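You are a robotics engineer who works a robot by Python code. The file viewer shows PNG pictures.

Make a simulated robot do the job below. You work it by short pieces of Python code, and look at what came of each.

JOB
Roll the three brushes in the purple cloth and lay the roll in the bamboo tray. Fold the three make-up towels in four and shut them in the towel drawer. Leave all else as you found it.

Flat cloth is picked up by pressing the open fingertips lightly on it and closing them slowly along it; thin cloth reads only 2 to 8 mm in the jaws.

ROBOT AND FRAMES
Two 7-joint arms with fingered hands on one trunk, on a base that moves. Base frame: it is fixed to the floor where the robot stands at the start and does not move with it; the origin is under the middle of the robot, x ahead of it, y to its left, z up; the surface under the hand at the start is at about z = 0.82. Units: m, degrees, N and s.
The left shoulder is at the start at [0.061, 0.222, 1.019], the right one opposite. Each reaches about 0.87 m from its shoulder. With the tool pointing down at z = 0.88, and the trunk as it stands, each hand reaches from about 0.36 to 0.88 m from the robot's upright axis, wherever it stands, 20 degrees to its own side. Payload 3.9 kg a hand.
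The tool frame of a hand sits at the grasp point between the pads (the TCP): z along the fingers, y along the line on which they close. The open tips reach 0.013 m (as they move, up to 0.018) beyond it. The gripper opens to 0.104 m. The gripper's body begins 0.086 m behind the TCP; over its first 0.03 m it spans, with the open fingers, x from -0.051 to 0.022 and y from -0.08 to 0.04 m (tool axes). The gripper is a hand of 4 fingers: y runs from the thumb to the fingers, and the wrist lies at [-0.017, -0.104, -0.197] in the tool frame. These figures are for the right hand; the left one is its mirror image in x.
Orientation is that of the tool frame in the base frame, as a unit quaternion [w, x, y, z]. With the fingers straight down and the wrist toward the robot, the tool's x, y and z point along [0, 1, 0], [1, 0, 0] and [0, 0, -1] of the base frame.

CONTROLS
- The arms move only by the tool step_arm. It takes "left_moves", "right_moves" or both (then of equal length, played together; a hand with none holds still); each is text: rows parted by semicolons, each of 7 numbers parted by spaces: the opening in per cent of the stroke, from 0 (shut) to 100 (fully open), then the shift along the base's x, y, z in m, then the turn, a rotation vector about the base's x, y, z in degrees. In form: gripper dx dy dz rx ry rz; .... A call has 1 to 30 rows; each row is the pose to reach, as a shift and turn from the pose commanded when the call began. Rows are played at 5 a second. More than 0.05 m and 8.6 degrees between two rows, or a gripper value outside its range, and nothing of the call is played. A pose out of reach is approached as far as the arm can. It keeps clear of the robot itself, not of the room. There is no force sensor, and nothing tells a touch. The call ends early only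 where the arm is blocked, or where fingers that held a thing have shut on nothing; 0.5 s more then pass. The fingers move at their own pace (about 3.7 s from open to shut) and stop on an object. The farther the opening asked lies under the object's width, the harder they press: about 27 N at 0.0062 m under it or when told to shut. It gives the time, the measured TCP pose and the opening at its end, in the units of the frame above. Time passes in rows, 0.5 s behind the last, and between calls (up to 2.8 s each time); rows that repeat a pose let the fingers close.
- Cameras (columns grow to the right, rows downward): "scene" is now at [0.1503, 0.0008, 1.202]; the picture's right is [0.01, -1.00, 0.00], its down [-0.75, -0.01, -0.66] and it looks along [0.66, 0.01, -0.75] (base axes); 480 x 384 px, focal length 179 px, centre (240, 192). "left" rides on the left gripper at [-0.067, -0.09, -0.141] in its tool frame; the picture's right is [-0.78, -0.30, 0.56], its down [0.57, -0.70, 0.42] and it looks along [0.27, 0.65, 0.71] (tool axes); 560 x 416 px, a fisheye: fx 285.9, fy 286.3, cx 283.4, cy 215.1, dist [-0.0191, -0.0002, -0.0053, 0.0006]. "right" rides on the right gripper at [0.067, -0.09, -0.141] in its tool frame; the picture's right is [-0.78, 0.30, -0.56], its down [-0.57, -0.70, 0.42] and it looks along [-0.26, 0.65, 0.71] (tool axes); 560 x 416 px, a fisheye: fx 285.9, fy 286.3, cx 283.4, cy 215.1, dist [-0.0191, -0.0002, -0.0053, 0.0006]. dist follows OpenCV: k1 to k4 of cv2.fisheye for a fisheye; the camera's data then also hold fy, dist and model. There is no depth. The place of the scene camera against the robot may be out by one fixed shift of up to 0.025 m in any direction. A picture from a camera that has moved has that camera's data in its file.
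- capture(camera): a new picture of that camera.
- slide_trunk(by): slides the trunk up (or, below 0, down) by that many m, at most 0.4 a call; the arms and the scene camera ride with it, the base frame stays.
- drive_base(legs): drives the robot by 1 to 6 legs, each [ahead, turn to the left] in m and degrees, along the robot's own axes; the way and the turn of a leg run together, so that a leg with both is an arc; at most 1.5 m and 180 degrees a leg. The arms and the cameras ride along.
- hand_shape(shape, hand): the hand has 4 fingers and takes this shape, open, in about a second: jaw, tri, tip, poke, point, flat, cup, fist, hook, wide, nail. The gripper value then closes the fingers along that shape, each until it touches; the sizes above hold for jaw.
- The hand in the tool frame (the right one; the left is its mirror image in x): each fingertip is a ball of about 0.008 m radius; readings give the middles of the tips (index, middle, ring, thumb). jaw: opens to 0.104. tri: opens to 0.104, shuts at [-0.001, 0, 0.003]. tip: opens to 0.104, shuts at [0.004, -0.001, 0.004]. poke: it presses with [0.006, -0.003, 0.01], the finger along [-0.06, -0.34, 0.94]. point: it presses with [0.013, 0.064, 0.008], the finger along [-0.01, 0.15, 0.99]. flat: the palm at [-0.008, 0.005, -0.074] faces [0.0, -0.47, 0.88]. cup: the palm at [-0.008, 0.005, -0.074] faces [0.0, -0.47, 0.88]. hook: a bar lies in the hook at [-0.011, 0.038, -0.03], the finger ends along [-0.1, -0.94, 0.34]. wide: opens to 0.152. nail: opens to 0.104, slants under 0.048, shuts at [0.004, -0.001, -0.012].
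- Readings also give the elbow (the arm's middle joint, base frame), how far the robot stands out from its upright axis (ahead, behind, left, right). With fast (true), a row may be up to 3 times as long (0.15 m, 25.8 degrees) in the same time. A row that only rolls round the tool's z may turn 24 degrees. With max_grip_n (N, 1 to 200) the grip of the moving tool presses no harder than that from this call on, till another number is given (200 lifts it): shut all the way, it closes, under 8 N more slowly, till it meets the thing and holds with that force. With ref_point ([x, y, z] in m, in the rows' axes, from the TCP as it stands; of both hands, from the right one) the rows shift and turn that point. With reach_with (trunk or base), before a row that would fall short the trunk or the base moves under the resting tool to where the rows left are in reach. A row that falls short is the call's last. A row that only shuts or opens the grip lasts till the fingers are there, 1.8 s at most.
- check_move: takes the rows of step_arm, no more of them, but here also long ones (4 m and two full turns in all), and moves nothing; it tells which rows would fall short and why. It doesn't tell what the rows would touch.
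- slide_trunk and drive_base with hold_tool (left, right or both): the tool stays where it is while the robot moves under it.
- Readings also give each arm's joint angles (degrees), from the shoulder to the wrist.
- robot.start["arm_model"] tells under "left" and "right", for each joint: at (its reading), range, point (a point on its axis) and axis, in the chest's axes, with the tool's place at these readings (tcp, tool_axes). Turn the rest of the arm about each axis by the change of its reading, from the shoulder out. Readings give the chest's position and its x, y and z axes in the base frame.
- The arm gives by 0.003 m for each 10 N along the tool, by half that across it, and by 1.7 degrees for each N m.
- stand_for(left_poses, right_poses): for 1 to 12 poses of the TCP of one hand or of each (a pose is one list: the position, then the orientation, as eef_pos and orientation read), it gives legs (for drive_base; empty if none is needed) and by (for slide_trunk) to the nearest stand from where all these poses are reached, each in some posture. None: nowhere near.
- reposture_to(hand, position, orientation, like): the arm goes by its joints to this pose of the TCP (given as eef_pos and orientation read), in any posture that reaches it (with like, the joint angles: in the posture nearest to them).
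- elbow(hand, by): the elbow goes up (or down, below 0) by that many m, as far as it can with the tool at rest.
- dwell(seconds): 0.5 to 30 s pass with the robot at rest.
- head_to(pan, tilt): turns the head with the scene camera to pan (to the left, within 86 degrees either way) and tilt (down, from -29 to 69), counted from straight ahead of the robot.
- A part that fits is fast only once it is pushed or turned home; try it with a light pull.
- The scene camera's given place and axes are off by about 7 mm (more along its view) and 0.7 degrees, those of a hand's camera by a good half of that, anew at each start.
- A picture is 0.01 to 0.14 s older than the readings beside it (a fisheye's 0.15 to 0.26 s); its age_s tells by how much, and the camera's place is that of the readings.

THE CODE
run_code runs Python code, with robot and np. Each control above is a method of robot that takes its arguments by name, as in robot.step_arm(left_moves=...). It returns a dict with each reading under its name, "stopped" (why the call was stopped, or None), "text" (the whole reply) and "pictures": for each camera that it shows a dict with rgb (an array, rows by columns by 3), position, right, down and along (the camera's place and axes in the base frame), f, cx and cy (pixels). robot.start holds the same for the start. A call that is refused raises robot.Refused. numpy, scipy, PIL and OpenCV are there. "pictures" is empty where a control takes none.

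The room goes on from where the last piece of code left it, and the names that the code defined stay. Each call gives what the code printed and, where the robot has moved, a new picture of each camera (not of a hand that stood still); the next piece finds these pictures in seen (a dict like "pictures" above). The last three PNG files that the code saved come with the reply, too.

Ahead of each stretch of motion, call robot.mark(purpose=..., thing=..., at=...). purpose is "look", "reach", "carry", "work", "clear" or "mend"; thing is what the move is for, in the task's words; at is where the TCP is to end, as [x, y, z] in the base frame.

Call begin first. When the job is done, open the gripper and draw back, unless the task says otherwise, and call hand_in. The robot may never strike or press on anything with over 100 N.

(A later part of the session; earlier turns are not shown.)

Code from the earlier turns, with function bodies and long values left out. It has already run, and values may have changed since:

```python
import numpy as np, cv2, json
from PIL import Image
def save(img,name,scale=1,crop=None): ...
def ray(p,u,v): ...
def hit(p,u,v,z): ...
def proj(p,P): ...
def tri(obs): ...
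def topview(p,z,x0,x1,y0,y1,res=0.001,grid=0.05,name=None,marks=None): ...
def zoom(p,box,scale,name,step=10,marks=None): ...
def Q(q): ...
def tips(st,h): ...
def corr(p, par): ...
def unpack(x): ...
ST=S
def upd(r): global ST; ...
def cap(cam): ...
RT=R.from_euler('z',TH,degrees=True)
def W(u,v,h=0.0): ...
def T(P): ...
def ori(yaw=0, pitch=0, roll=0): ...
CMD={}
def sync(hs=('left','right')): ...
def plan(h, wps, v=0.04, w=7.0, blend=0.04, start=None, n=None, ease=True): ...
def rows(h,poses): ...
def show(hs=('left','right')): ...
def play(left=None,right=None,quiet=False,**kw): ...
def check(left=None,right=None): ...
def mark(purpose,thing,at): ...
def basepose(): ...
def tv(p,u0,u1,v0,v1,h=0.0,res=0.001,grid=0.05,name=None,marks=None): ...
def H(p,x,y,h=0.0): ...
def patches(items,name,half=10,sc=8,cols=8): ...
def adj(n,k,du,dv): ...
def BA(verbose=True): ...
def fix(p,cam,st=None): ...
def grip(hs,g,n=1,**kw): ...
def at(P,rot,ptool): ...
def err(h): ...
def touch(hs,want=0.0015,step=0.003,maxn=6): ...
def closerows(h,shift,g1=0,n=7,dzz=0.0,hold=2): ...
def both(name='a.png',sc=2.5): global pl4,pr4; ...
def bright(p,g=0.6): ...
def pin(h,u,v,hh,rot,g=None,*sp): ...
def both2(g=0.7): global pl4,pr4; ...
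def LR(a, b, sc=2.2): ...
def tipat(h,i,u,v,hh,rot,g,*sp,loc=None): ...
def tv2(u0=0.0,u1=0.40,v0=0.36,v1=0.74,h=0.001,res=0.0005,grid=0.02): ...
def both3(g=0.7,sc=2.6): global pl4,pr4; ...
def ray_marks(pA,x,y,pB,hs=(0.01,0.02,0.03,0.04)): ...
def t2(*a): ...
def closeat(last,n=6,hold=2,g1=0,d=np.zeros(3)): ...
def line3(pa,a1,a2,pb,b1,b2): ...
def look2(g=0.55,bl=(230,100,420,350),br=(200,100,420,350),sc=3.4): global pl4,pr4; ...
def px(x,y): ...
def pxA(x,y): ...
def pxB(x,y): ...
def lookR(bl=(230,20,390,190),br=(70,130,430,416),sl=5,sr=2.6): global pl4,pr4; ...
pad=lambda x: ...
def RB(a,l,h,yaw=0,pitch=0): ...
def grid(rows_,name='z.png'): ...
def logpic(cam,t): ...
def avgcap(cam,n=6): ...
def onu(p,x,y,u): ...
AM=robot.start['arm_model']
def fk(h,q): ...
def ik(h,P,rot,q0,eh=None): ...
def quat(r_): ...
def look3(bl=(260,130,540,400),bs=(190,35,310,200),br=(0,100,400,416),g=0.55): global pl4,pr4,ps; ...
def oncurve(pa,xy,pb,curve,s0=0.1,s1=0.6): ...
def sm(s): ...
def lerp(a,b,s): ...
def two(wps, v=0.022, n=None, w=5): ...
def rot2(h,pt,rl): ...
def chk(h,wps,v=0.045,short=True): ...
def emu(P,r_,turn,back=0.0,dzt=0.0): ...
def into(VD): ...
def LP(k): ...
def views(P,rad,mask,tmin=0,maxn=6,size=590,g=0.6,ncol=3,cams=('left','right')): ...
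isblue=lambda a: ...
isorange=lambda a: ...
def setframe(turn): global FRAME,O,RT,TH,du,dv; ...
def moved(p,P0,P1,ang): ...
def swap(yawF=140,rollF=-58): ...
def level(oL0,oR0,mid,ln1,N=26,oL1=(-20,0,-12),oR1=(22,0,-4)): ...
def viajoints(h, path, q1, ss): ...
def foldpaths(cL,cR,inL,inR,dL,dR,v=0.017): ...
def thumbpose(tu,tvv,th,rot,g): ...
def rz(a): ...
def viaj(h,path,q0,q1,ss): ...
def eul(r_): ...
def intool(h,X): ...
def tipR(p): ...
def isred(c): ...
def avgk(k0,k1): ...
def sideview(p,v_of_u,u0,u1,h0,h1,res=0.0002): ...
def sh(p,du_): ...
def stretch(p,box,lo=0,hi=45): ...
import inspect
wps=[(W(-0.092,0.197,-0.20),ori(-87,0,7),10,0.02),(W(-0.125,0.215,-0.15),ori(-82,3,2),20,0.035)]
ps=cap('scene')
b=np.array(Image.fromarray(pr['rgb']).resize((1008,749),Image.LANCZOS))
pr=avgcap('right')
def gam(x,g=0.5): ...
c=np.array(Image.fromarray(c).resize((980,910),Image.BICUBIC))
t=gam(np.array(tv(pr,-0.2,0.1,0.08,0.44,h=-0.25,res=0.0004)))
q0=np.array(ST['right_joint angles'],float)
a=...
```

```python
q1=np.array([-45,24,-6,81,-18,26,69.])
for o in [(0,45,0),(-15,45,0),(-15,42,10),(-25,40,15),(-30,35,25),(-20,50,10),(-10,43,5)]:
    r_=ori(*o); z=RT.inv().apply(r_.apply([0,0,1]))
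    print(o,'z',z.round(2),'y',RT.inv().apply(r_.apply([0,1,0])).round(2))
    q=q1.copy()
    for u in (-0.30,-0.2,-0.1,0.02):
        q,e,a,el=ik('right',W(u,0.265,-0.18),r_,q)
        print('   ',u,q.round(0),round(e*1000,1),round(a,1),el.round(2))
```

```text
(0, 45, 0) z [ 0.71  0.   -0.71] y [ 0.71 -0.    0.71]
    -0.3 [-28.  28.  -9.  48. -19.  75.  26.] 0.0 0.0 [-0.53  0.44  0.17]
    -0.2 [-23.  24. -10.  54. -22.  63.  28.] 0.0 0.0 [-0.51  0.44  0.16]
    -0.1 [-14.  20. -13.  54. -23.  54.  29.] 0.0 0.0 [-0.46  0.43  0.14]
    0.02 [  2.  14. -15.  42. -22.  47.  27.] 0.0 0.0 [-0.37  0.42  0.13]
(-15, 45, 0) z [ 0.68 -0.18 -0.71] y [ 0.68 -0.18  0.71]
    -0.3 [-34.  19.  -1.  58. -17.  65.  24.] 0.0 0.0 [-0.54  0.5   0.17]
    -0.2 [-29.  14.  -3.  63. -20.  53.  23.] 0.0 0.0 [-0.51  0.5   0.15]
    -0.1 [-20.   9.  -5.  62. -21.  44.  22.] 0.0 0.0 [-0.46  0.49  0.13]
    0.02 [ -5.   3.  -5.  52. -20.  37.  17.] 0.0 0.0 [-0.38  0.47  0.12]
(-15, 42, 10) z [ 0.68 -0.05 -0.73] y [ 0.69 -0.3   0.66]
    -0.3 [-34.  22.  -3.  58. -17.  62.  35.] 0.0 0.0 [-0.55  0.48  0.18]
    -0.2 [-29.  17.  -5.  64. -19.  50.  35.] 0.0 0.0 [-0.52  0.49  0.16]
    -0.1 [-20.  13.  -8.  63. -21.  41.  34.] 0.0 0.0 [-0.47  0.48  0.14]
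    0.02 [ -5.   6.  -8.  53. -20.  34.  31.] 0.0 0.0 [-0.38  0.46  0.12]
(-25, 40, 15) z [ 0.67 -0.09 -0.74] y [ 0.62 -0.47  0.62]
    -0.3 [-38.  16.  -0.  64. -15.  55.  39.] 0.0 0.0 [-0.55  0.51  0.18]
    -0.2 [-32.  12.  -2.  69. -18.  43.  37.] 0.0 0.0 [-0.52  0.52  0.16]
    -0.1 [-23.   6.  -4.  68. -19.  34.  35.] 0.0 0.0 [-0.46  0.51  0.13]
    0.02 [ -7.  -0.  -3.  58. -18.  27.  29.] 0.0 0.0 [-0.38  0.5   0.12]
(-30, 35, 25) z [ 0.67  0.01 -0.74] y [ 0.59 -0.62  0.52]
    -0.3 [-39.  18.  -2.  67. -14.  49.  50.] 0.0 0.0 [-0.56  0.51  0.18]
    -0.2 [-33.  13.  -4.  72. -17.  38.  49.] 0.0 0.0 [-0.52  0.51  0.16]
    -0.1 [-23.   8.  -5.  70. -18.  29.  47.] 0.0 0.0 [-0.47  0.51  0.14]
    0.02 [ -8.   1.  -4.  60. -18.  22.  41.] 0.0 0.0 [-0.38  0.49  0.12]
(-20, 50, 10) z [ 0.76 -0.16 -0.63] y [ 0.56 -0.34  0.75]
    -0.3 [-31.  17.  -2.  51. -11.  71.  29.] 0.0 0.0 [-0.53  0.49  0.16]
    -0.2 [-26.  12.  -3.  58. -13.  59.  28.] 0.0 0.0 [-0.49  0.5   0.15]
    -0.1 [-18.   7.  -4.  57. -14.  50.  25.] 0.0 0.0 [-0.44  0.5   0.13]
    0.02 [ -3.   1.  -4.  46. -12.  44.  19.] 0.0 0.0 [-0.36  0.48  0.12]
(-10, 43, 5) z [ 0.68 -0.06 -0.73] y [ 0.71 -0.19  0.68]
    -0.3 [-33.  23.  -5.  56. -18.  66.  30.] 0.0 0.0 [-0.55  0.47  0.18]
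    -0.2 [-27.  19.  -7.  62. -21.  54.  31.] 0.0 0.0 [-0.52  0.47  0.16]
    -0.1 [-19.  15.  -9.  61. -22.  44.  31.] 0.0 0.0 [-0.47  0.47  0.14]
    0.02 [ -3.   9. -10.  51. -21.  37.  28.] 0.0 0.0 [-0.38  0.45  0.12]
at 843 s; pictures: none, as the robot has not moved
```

```python
rP=ori(-15,42,10)
qe,e,a,el=ik('right',W(-0.30,0.265,-0.18),rP,q1)
cur=CMD['right']
wps=[(W(-0.16,0.22,-0.085),None,10),(W(-0.25,0.235,-0.07),None,3),(W(-0.315,0.255,-0.085),None,0),(W(-0.315,0.265,-0.15),None,0),(W(-0.295,0.265,-0.178),None,0)]
path=plan('right',wps,v=0.03,n=20)
n_=len(path); x=np.arange(1,n_+1)/n_
ss=np.clip(x/0.9,0,1); ss=0.5*ss+0.5*(3*ss**2-2*ss**3)
RR=viaj('right',path,q0,qe,ss)
RR[-2]=(RR[-2][0],rP,0);RR[-1]=(RR[-1][0],rP,0)
prev=cur
pts_t={'cam':[0.067,-0.09,-0.141],'thumbb':[0,-0.07,-0.08],'ring':[-0.03,-0.007,-0.054],'wrist':[-0.017,-0.104,-0.197]}
for P,r_,g in RR:
    print(T(P).round(3),eul(r_),'d %.3f a %.1f'%(np.linalg.norm(P-prev[0]),np.degrees((r_*prev[1].inv()).magnitude())),{k:T(P+r_.apply(v)).round(2).tolist() for k,v in pts_t.items()}); prev=(P,r_,g)
r=check(right=RR)
```

```text
[-0.127  0.215 -0.146] [-79.   3.   4.] d 0.005 a 3.5 {'cam': [-0.09, 0.32, -0.01], 'thumbb': [-0.15, 0.29, -0.07], 'ring': [-0.16, 0.22, -0.09], 'wrist': [-0.18, 0.32, 0.04]}
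[-0.133  0.216 -0.136] [-76.   4.   7.] d 0.011 a 4.2 {'cam': [-0.11, 0.32, 0.01], 'thumbb': [-0.16, 0.29, -0.06], 'ring': [-0.17, 0.22, -0.09], 'wrist': [-0.2, 0.32, 0.05]}
[-0.141  0.217 -0.12 ] [-72.   5.   9.] d 0.018 a 4.9 {'cam': [-0.13, 0.33, 0.02], 'thumbb': [-0.18, 0.29, -0.05], 'ring': [-0.18, 0.22, -0.07], 'wrist': [-0.22, 0.32, 0.06]}
[-0.15   0.219 -0.104] [-67.   7.  12.] d 0.019 a 5.2 {'cam': [-0.16, 0.33, 0.04], 'thumbb': [-0.19, 0.29, -0.03], 'ring': [-0.19, 0.22, -0.06], 'wrist': [-0.25, 0.32, 0.07]}
[-0.162  0.22  -0.091] [-63.  10.  14.] d 0.018 a 5.1 {'cam': [-0.18, 0.34, 0.05], 'thumbb': [-0.21, 0.29, -0.03], 'ring': [-0.21, 0.22, -0.05], 'wrist': [-0.28, 0.31, 0.08]}
[-0.177  0.223 -0.083] [-58.  12.  15.] d 0.017 a 5.0 {'cam': [-0.21, 0.34, 0.05], 'thumbb': [-0.24, 0.29, -0.02], 'ring': [-0.22, 0.22, -0.04], 'wrist': [-0.3, 0.31, 0.08]}
[-0.196  0.226 -0.079] [-53.  15.  15.] d 0.019 a 4.8 {'cam': [-0.24, 0.34, 0.05], 'thumbb': [-0.26, 0.29, -0.02], 'ring': [-0.24, 0.22, -0.04], 'wrist': [-0.33, 0.31, 0.07]}
[-0.214  0.229 -0.076] [-48.  17.  15.] d 0.019 a 4.9 {'cam': [-0.27, 0.35, 0.05], 'thumbb': [-0.29, 0.29, -0.02], 'ring': [-0.26, 0.22, -0.04], 'wrist': [-0.36, 0.31, 0.07]}
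[-0.233  0.232 -0.073] [-43.  21.  15.] d 0.019 a 5.0 {'cam': [-0.3, 0.35, 0.04], 'thumbb': [-0.31, 0.29, -0.02], 'ring': [-0.28, 0.22, -0.03], 'wrist': [-0.39, 0.31, 0.07]}
[-0.251  0.236 -0.073] [-39.  24.  14.] d 0.019 a 5.0 {'cam': [-0.33, 0.36, 0.03], 'thumbb': [-0.33, 0.29, -0.03], 'ring': [-0.3, 0.22, -0.03], 'wrist': [-0.42, 0.31, 0.06]}
[-0.269  0.241 -0.075] [-34.  27.  13.] d 0.019 a 4.9 {'cam': [-0.36, 0.36, 0.02], 'thumbb': [-0.36, 0.29, -0.04], 'ring': [-0.32, 0.23, -0.04], 'wrist': [-0.45, 0.3, 0.05]}
[-0.287  0.247 -0.079] [-30.  29.  12.] d 0.019 a 4.7 {'cam': [-0.39, 0.36, 0.01], 'thumbb': [-0.38, 0.29, -0.04], 'ring': [-0.33, 0.23, -0.04], 'wrist': [-0.47, 0.3, 0.04]}
[-0.303  0.252 -0.085] [-26.  32.  11.] d 0.017 a 4.5 {'cam': [-0.42, 0.36, -0.0], 'thumbb': [-0.4, 0.29, -0.05], 'ring': [-0.35, 0.23, -0.05], 'wrist': [-0.49, 0.3, 0.02]}
[-0.312  0.256 -0.096] [-22.  35.  10.] d 0.015 a 4.2 {'cam': [-0.43, 0.37, -0.02], 'thumbb': [-0.41, 0.29, -0.07], 'ring': [-0.36, 0.24, -0.06], 'wrist': [-0.51, 0.3, 0.0]}
[-0.315  0.259 -0.113] [-19.  37.   9.] d 0.017 a 3.8 {'cam': [-0.44, 0.36, -0.04], 'thumbb': [-0.41, 0.29, -0.09], 'ring': [-0.36, 0.24, -0.08], 'wrist': [-0.52, 0.29, -0.02]}
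[-0.315  0.262 -0.132] [-17.  39.   9.] d 0.019 a 3.0 {'cam': [-0.45, 0.36, -0.07], 'thumbb': [-0.42, 0.29, -0.11], 'ring': [-0.36, 0.24, -0.1], 'wrist': [-0.52, 0.29, -0.05]}
[-0.311  0.264 -0.149] [-15.  41.   9.] d 0.018 a 2.3 {'cam': [-0.45, 0.36, -0.09], 'thumbb': [-0.41, 0.29, -0.14], 'ring': [-0.36, 0.24, -0.12], 'wrist': [-0.52, 0.29, -0.07]}
[-0.304  0.265 -0.165] [-14.  43.   9.] d 0.017 a 1.8 {'cam': [-0.45, 0.36, -0.11], 'thumbb': [-0.41, 0.29, -0.15], 'ring': [-0.35, 0.24, -0.14], 'wrist': [-0.51, 0.29, -0.1]}
[-0.298  0.265 -0.174] [-15.  42.  10.] d 0.011 a 1.4 {'cam': [-0.44, 0.36, -0.12], 'thumbb': [-0.4, 0.29, -0.16], 'ring': [-0.35, 0.24, -0.14], 'wrist': [-0.51, 0.29, -0.1]}
[-0.295  0.265 -0.178] [-15.  42.  10.] d 0.005 a 0.0 {'cam': [-0.44, 0.36, -0.12], 'thumbb': [-0.4, 0.29, -0.17], 'ring': [-0.34, 0.24, -0.15], 'wrist': [-0.5, 0.29, -0.11]}
check: every row is in reach
right fingertips at the last pose, as now bent (base frame): [[0.154, 0.134, 0.651], [0.146, 0.117, 0.648], [0.084, 0.12, 0.671], [0.127, 0.143, 0.626]]
at 843 s; pictures: scene
```

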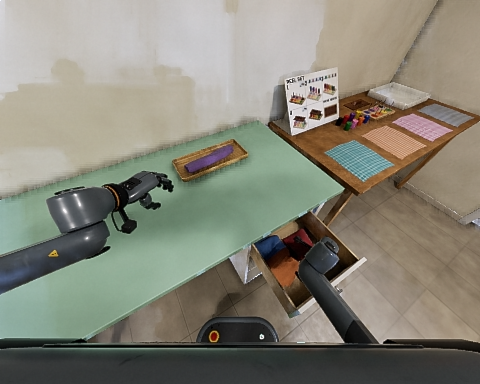

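```python
mark('reach','towel drawer front',W(-0.295,0.265,-0.178))
play(right=RR)
ps=cap('scene'); pr=cap('right')
a=np.array(Image.fromarray(ps['rgb'][190:350,230:400]).resize((850,800),Image.LANCZOS)); b=np.array(Image.fromarray(pr['rgb']).resize((1008,749),Image.LANCZOS))
grid([[a,b]],'z.png')
```

```text
right uvh [-0.294   0.2653 -0.1781] err mm [ 1.   0.3 -0.1] deg 0.1 gap 0.0 q [-32.5, 13.1, 10.5, 56.7, -34.4, 65.6, 41.9] elbow [-0.525  0.507  0.161]
    tips [[0.0068, 0.0057, 0.0035], [-0.0115, 0.0025, 0.0044], [-0.0295, -0.0061, -0.0604], [0.0003, -0.0063, 0.0024]]  tip h mm [-175.7 -181.7 -143.1 -184. ]
t 846.9 chest [-0.319  0.716  0.41 ] 1.2289
at 847 s; pictures: scene, right, z.png
```

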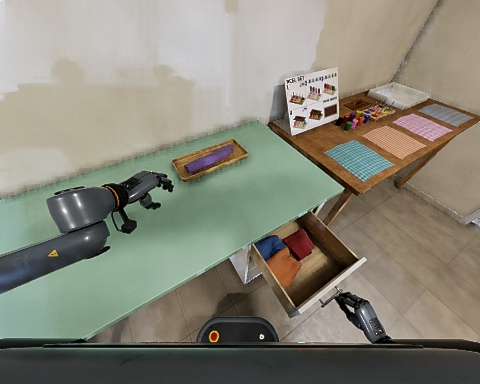

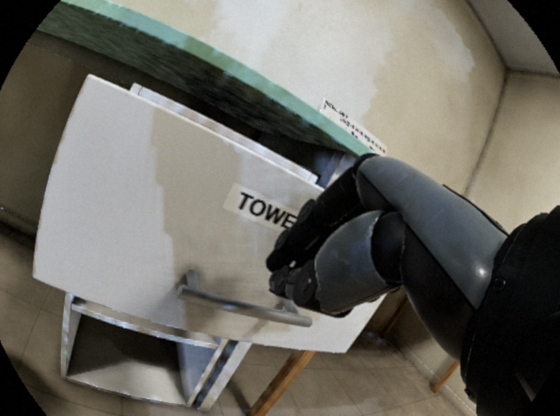

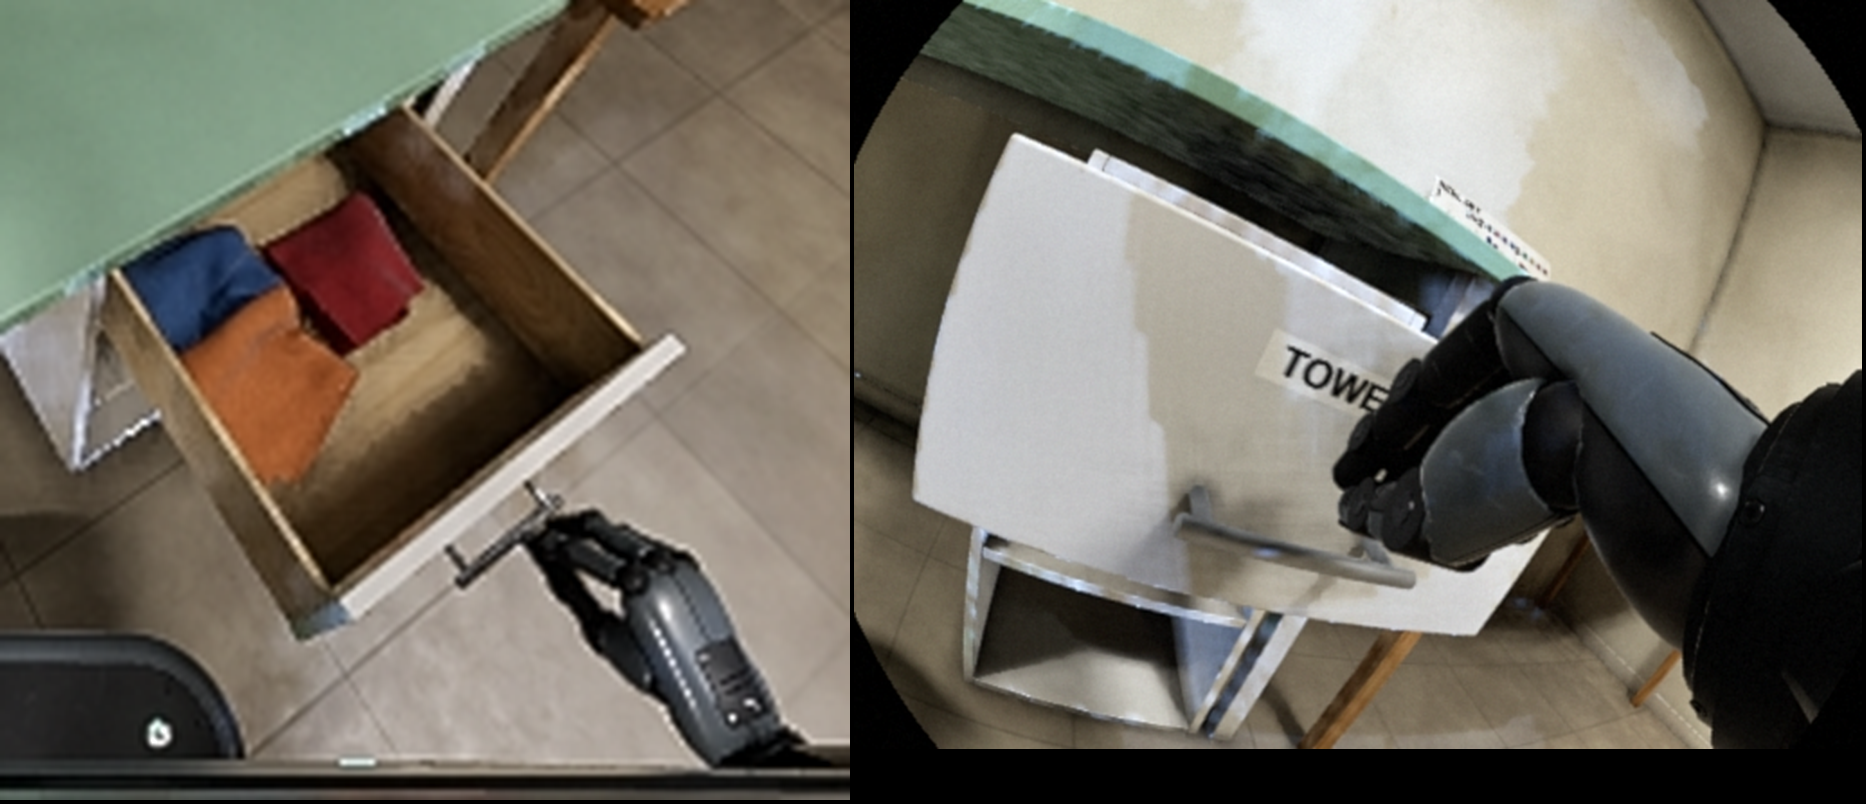

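```python
wps=[(W(-0.262,0.265,-0.178),rP,0,0.012),(W(-0.23,0.265,-0.178),rP,0,0.014),(W(-0.02,0.265,-0.178),rP,0,0.02),(W(0.012,0.265,-0.178),rP,0,0.01)]
RR=plan('right',wps); print(len(RR)); r=check(right=RR)
if 'every row is in reach' in r['text']:
    mark('work','towel drawer',W(0.024,0.265,-0.178))
    play(right=RR)
    ps=cap('scene'); pr=cap('right')
    a=np.array(Image.fromarray(ps['rgb'][170:330,200:370]).resize((850,800),Image.LANCZOS)); b=np.array(Image.fromarray(pr['rgb']).resize((1008,749),Image.LANCZOS))
    grid([[a,b]],'z.png')
```

```text
21
check: every row is in reach
right fingertips at the last pose, as now bent (base frame): [[0.448, 0.088, 0.643], [0.439, 0.073, 0.638], [0.384, 0.07, 0.676], [0.437, 0.087, 0.636]]
right uvh [ 0.0109  0.2654 -0.1781] err mm [-1.1  0.4 -0.1] deg 0.2 gap 0.0 q [-6.0, 3.7, -2.2, 53.4, -30.3, 36.0, 35.9] elbow [-0.384  0.474  0.12 ]
    tips [[0.0067, 0.0051, 0.0024], [-0.0114, 0.0027, 0.0028], [-0.0295, -0.0061, -0.0604], [-0.0006, -0.0073, 0.002]]  tip h mm [-175.3 -180.4 -143.  -184.5]
t 851.5 chest [-0.32   0.716  0.41 ] 1.2291
at 852 s; pictures: scene, right, z.png
```

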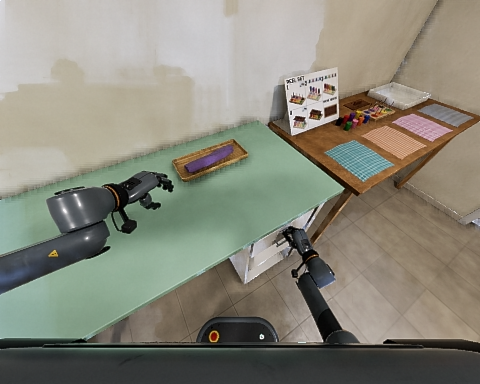

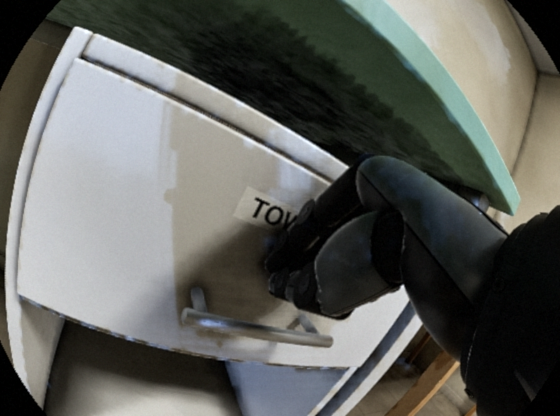

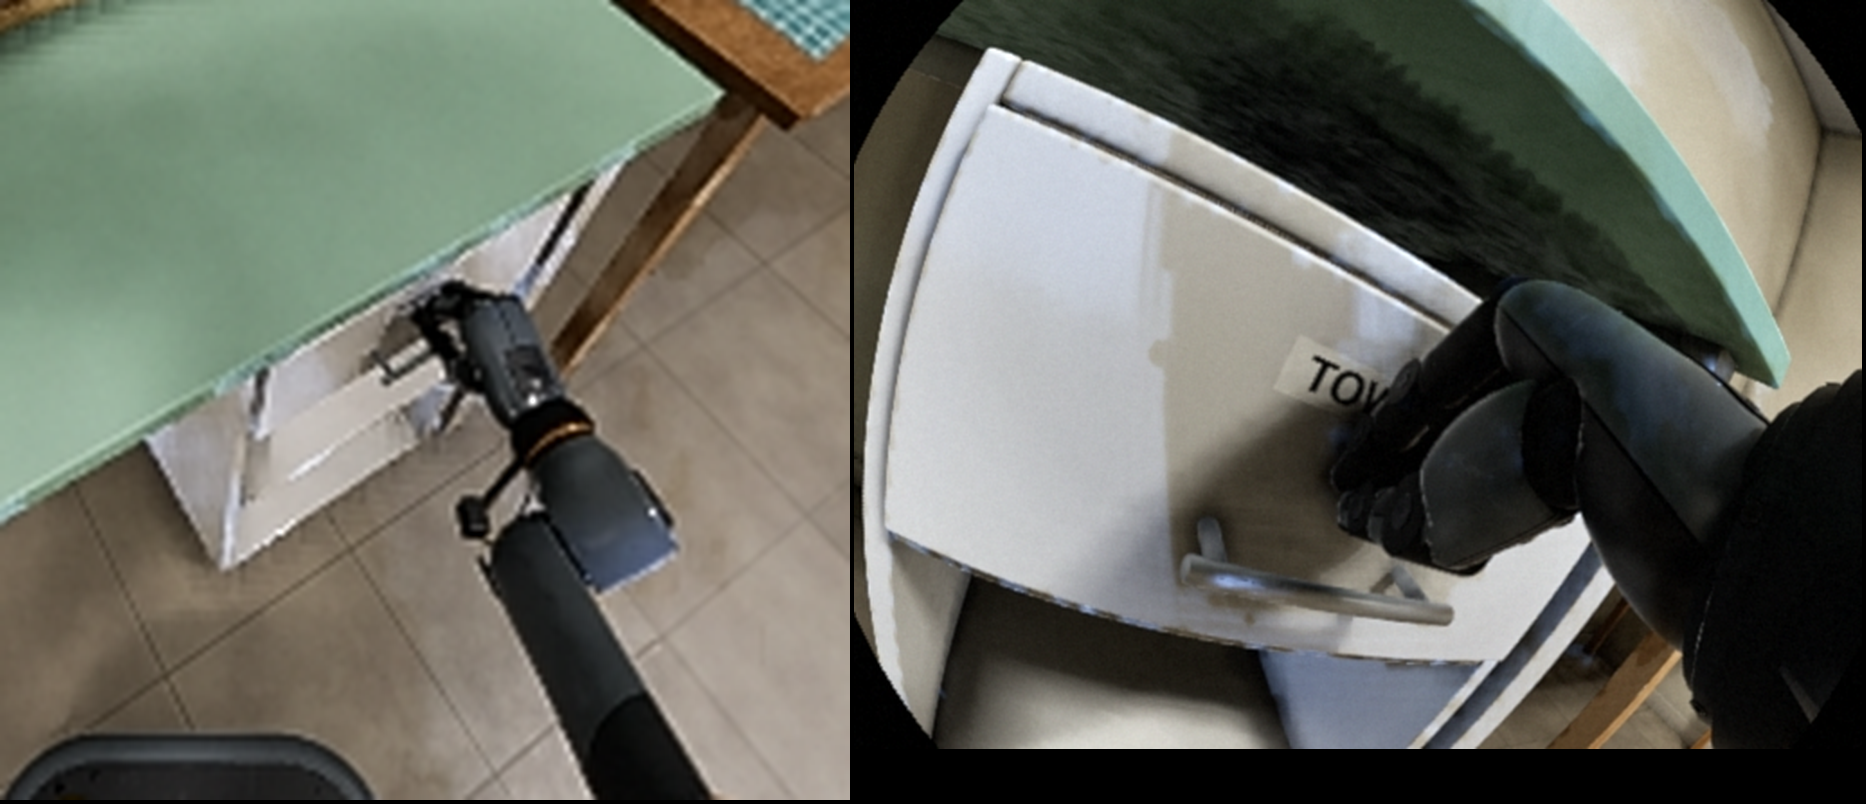

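```python
RR=plan('right',[(W(0.027,0.265,-0.178),rP,0,0.004)]); print(len(RR))
play(right=RR)
pr2=cap('right')
b=np.array(Image.fromarray(pr2['rgb']).resize((1400,1040),Image.LANCZOS))
grid([[b]],'z.png')
```

```text
6
right uvh [ 0.0238  0.2649 -0.1778] err mm [-3.2 -0.1  0.2] deg 0.2 gap 0.0 q [-4.0, 3.1, -2.1, 51.7, -29.8, 35.4, 35.2] elbow [-0.373  0.47   0.12 ]
    tips [[0.007, 0.0031, 0.0027], [-0.0109, 0.0025, 0.0027], [-0.0295, -0.0061, -0.0604], [-0.0008, -0.008, 0.0032]]  tip h mm [-176.5 -180.1 -142.8 -185.5]
t 852.9 chest [-0.321  0.716  0.41 ] 1.2293
at 853 s; pictures: scene, right, z.png
```

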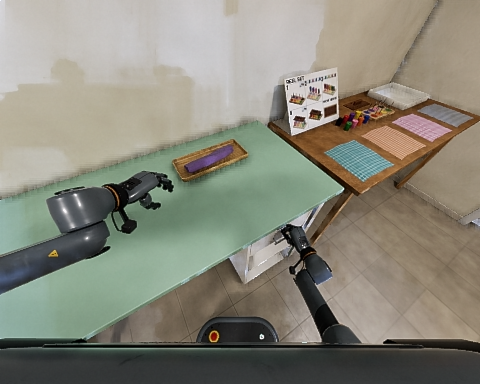

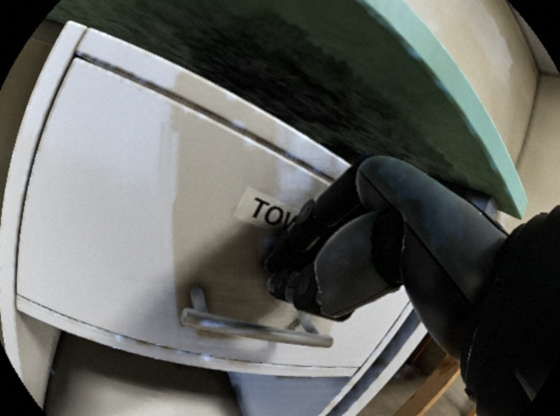

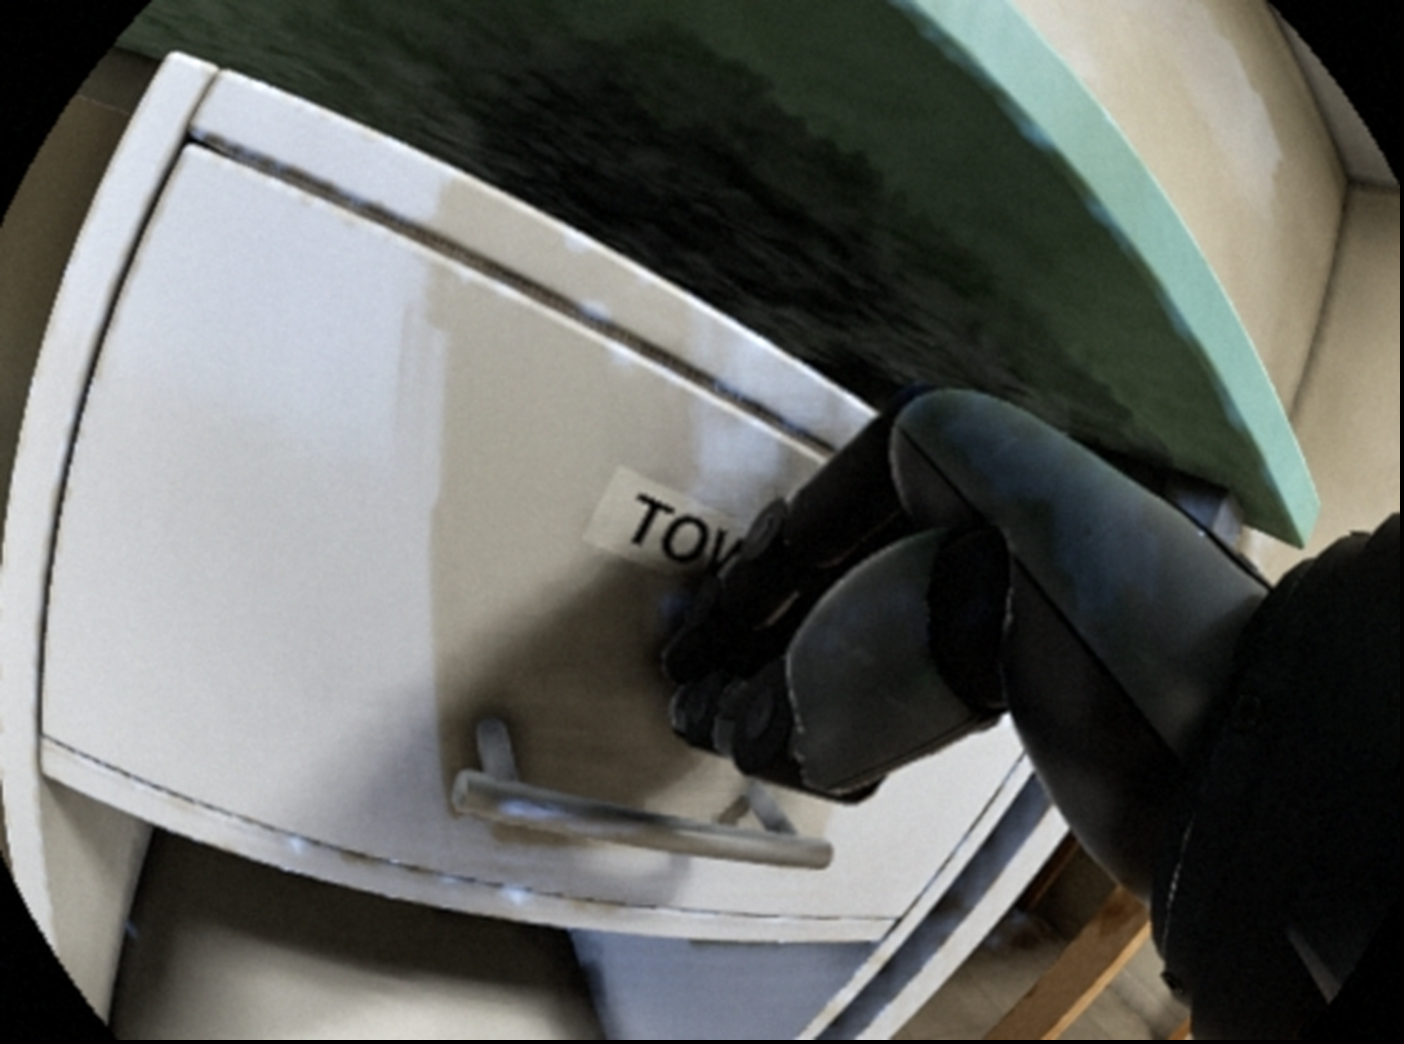

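```python
RR=plan('right',[(W(-0.03,0.265,-0.172),rP,5,0.02),(W(-0.20,0.27,-0.13),rP,100,0.03)])
LL=plan('left',[(W(0.15,0.71,0.17),None,100,0.02)],n=len(RR))
print(len(RR)); r=check(left=LL,right=RR)
if 'short' not in r['text'].split('\n')[0] and 'every row is in reach' in r['text']:
    mark('clear','towel drawer',W(-0.20,0.27,-0.13))
    play(left=LL,right=RR)
    ps=avgcap('scene'); pr=cap('right'); pl=cap('left')
    a=np.array(Image.fromarray(np.array(ps['rgb']).astype(np.uint8)).resize((1200,960),Image.LANCZOS))
    b=np.array(Image.fromarray(pr['rgb']).resize((700,520),Image.LANCZOS)); c=np.array(Image.fromarray(pl['rgb']).resize((700,520),Image.LANCZOS))
    grid([[a,np.vstack([b,c])]],'z.png')
```

```text
13
check: every row is in reach
left fingertips at the last pose, as now bent (base frame): [[0.653, 0.472, 0.994], [0.671, 0.481, 0.995], [0.689, 0.49, 0.999], [0.637, 0.525, 0.978]]
right fingertips at the last pose, as now bent (base frame): [[0.238, 0.129, 0.69], [0.23, 0.113, 0.686], [0.175, 0.11, 0.724], [0.227, 0.127, 0.682]]
left uvh [0.1522 0.7091 0.1684] err mm [ 2.2 -0.9 -1.6] deg 0.4 gap 0.0964 q [-66.1, 95.4, 23.7, 144.0, -15.9, -21.8, 89.8] elbow [-0.046  1.141  0.464]
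    tips [[-0.0122, 0.0569, 0.0033], [0.011, 0.0604, 0.0039], [0.0344, 0.0605, -0.0003], [-0.0002, -0.0599, 0.001]]  tip h mm [183.2 185.1 190.3 147.9]
right uvh [-0.1995  0.27   -0.1299] err mm [ 0.5 -0.   0.1] deg 0.2 gap 0.0905 q [-36.6, 16.4, -1.8, 78.7, -27.0, 45.0, 42.7] elbow [-0.545  0.512  0.174]
    tips [[0.0112, 0.0534, 0.004], [-0.0105, 0.0521, 0.0038], [-0.0295, -0.0058, -0.0531], [0.0006, -0.0525, 0.0026]]  tip h mm [ -95.8 -100.2  -99.9 -166.3]
t 855.9 chest [-0.319  0.716  0.41 ] 1.2291
at 861 s; pictures: scene, right, left, z.png
```

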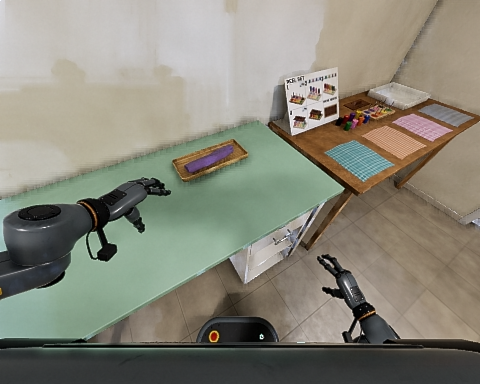

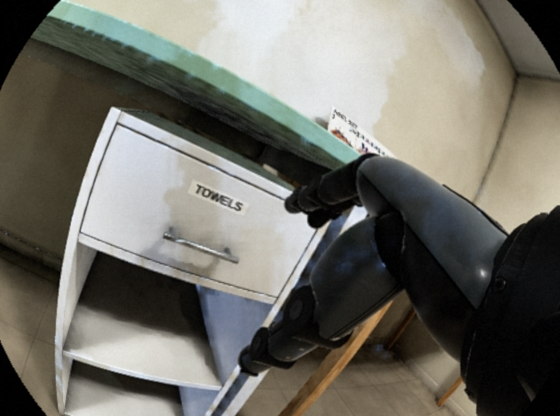

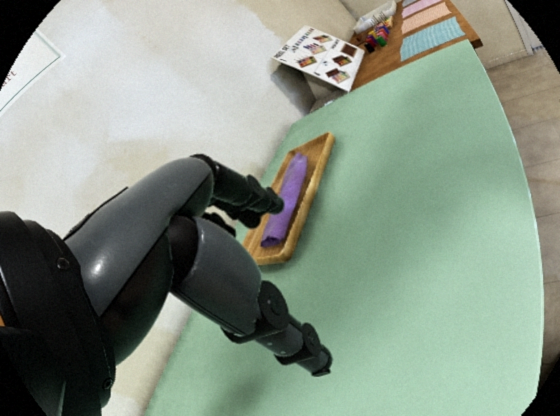

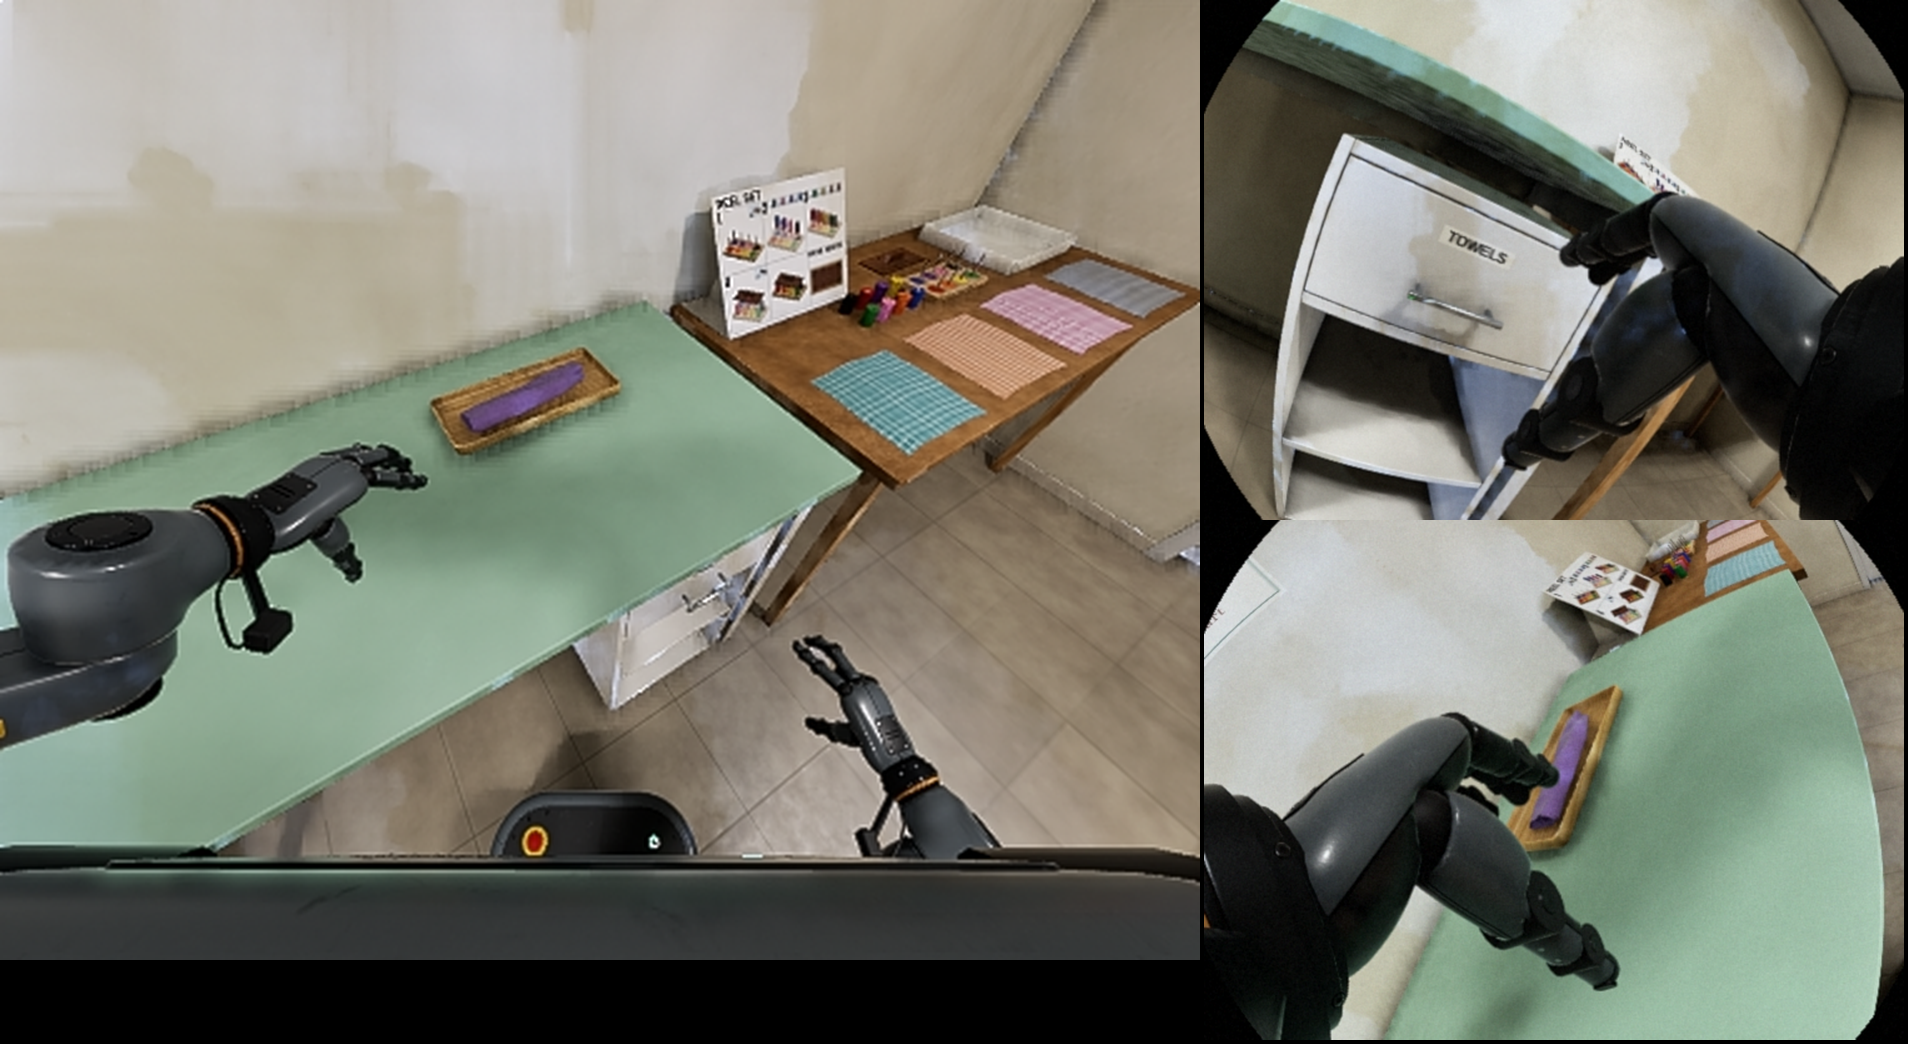

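```python
pl=avgcap('left'); pr=avgcap('right')
f=lambda p,b,s:np.array(Image.fromarray(np.array(p['rgb']).astype(np.uint8)[b[1]:b[3],b[0]:b[2]]).resize(((b[2]-b[0])*s,(b[3]-b[1])*s),Image.LANCZOS))
grid([[f(ps,(165,130,255,190),9),f(pl,(235,120,345,275),5)],[f(pr,(60,90,360,320),3)]],'z.png'); show()
```

```text
left uvh [0.1522 0.7091 0.1684] err mm [ 2.2 -0.9 -1.6] deg 0.4 gap 0.0964 q [-66.1, 95.4, 23.7, 144.0, -15.9, -21.8, 89.8] elbow [-0.046  1.141  0.464]
    tips [[-0.0122, 0.0569, 0.0033], [0.011, 0.0604, 0.0039], [0.0344, 0.0605, -0.0003], [-0.0002, -0.0599, 0.001]]  tip h mm [183.2 185.1 190.3 147.9]
right uvh [-0.1995  0.27   -0.1299] err mm [ 0.5 -0.   0.1] deg 0.2 gap 0.0905 q [-36.6, 16.4, -1.8, 78.7, -27.0, 45.0, 42.7] elbow [-0.545  0.512  0.174]
    tips [[0.0112, 0.0534, 0.004], [-0.0105, 0.0521, 0.0038], [-0.0295, -0.0058, -0.0531], [0.0006, -0.0525, 0.0026]]  tip h mm [ -95.8 -100.2  -99.9 -166.3]
t 855.9 chest [-0.319  0.716  0.41 ] 1.2291
at 869 s; pictures: z.png
```

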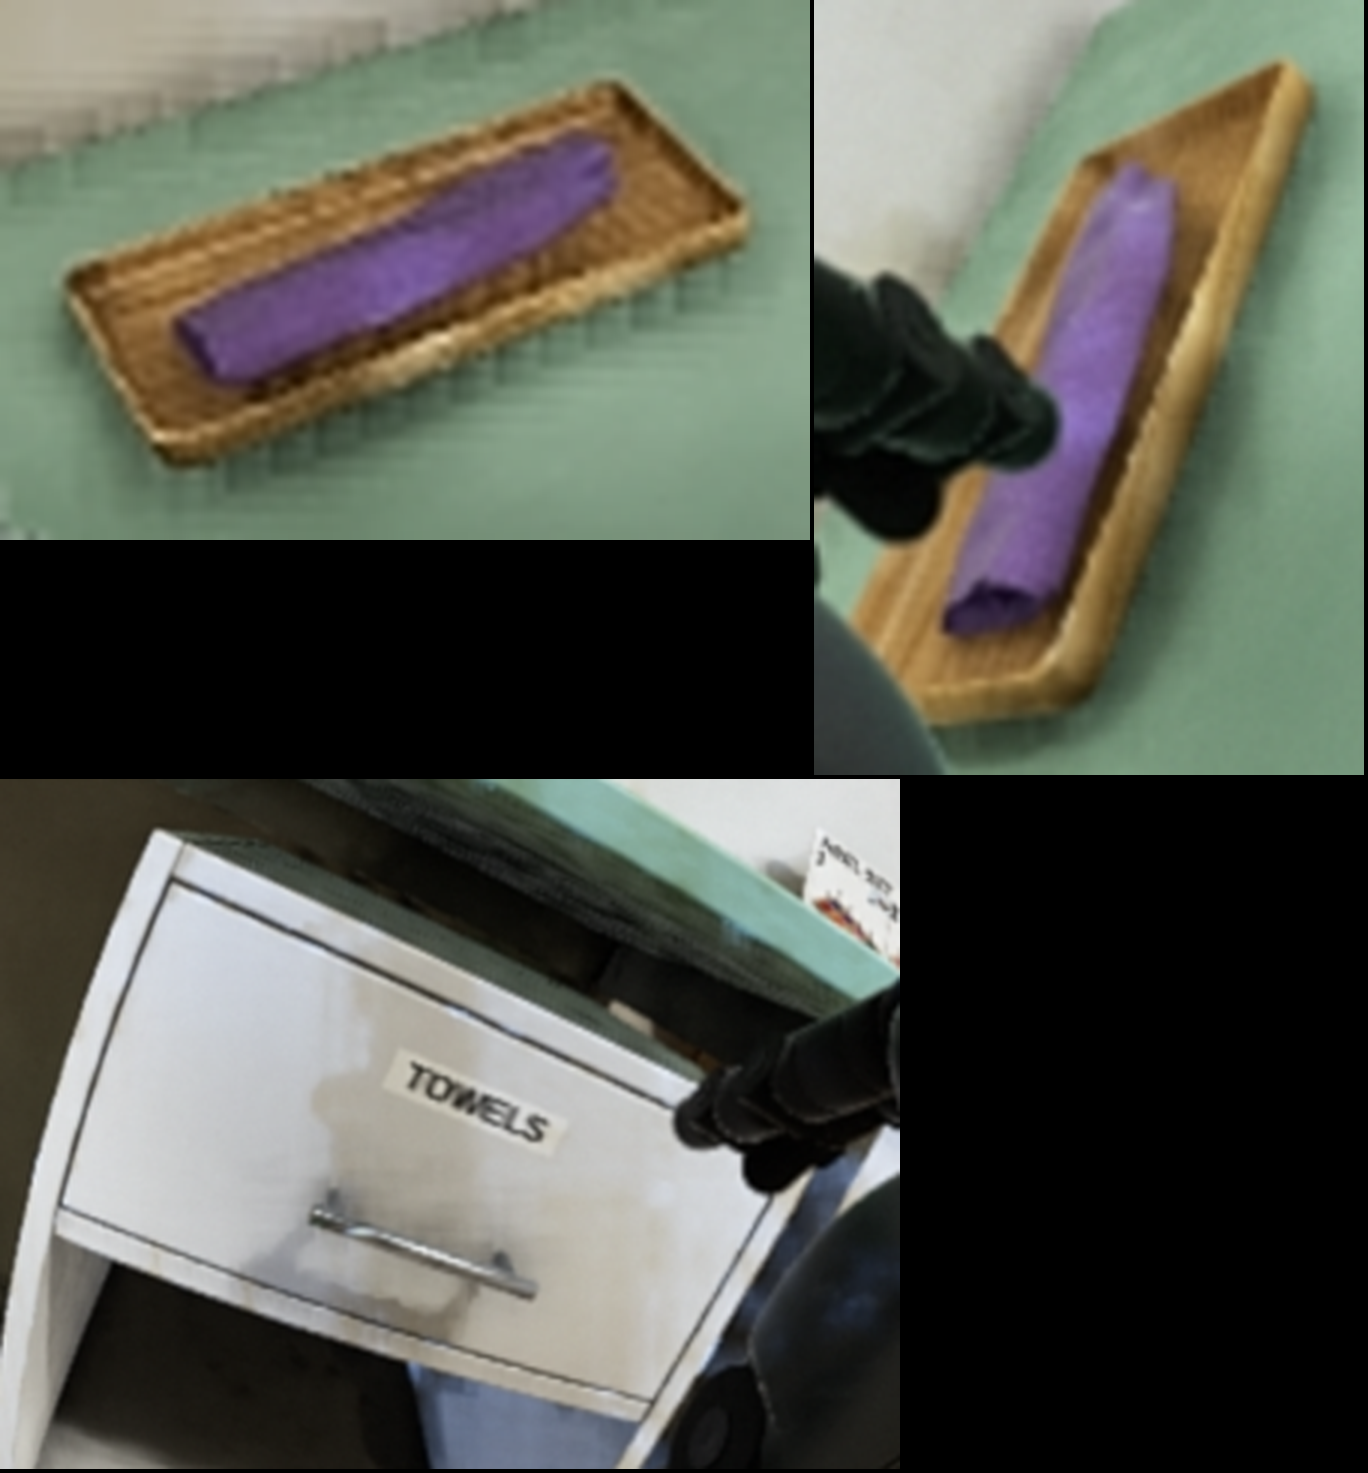

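Request:
hand_in()

```text
Handed in.
```

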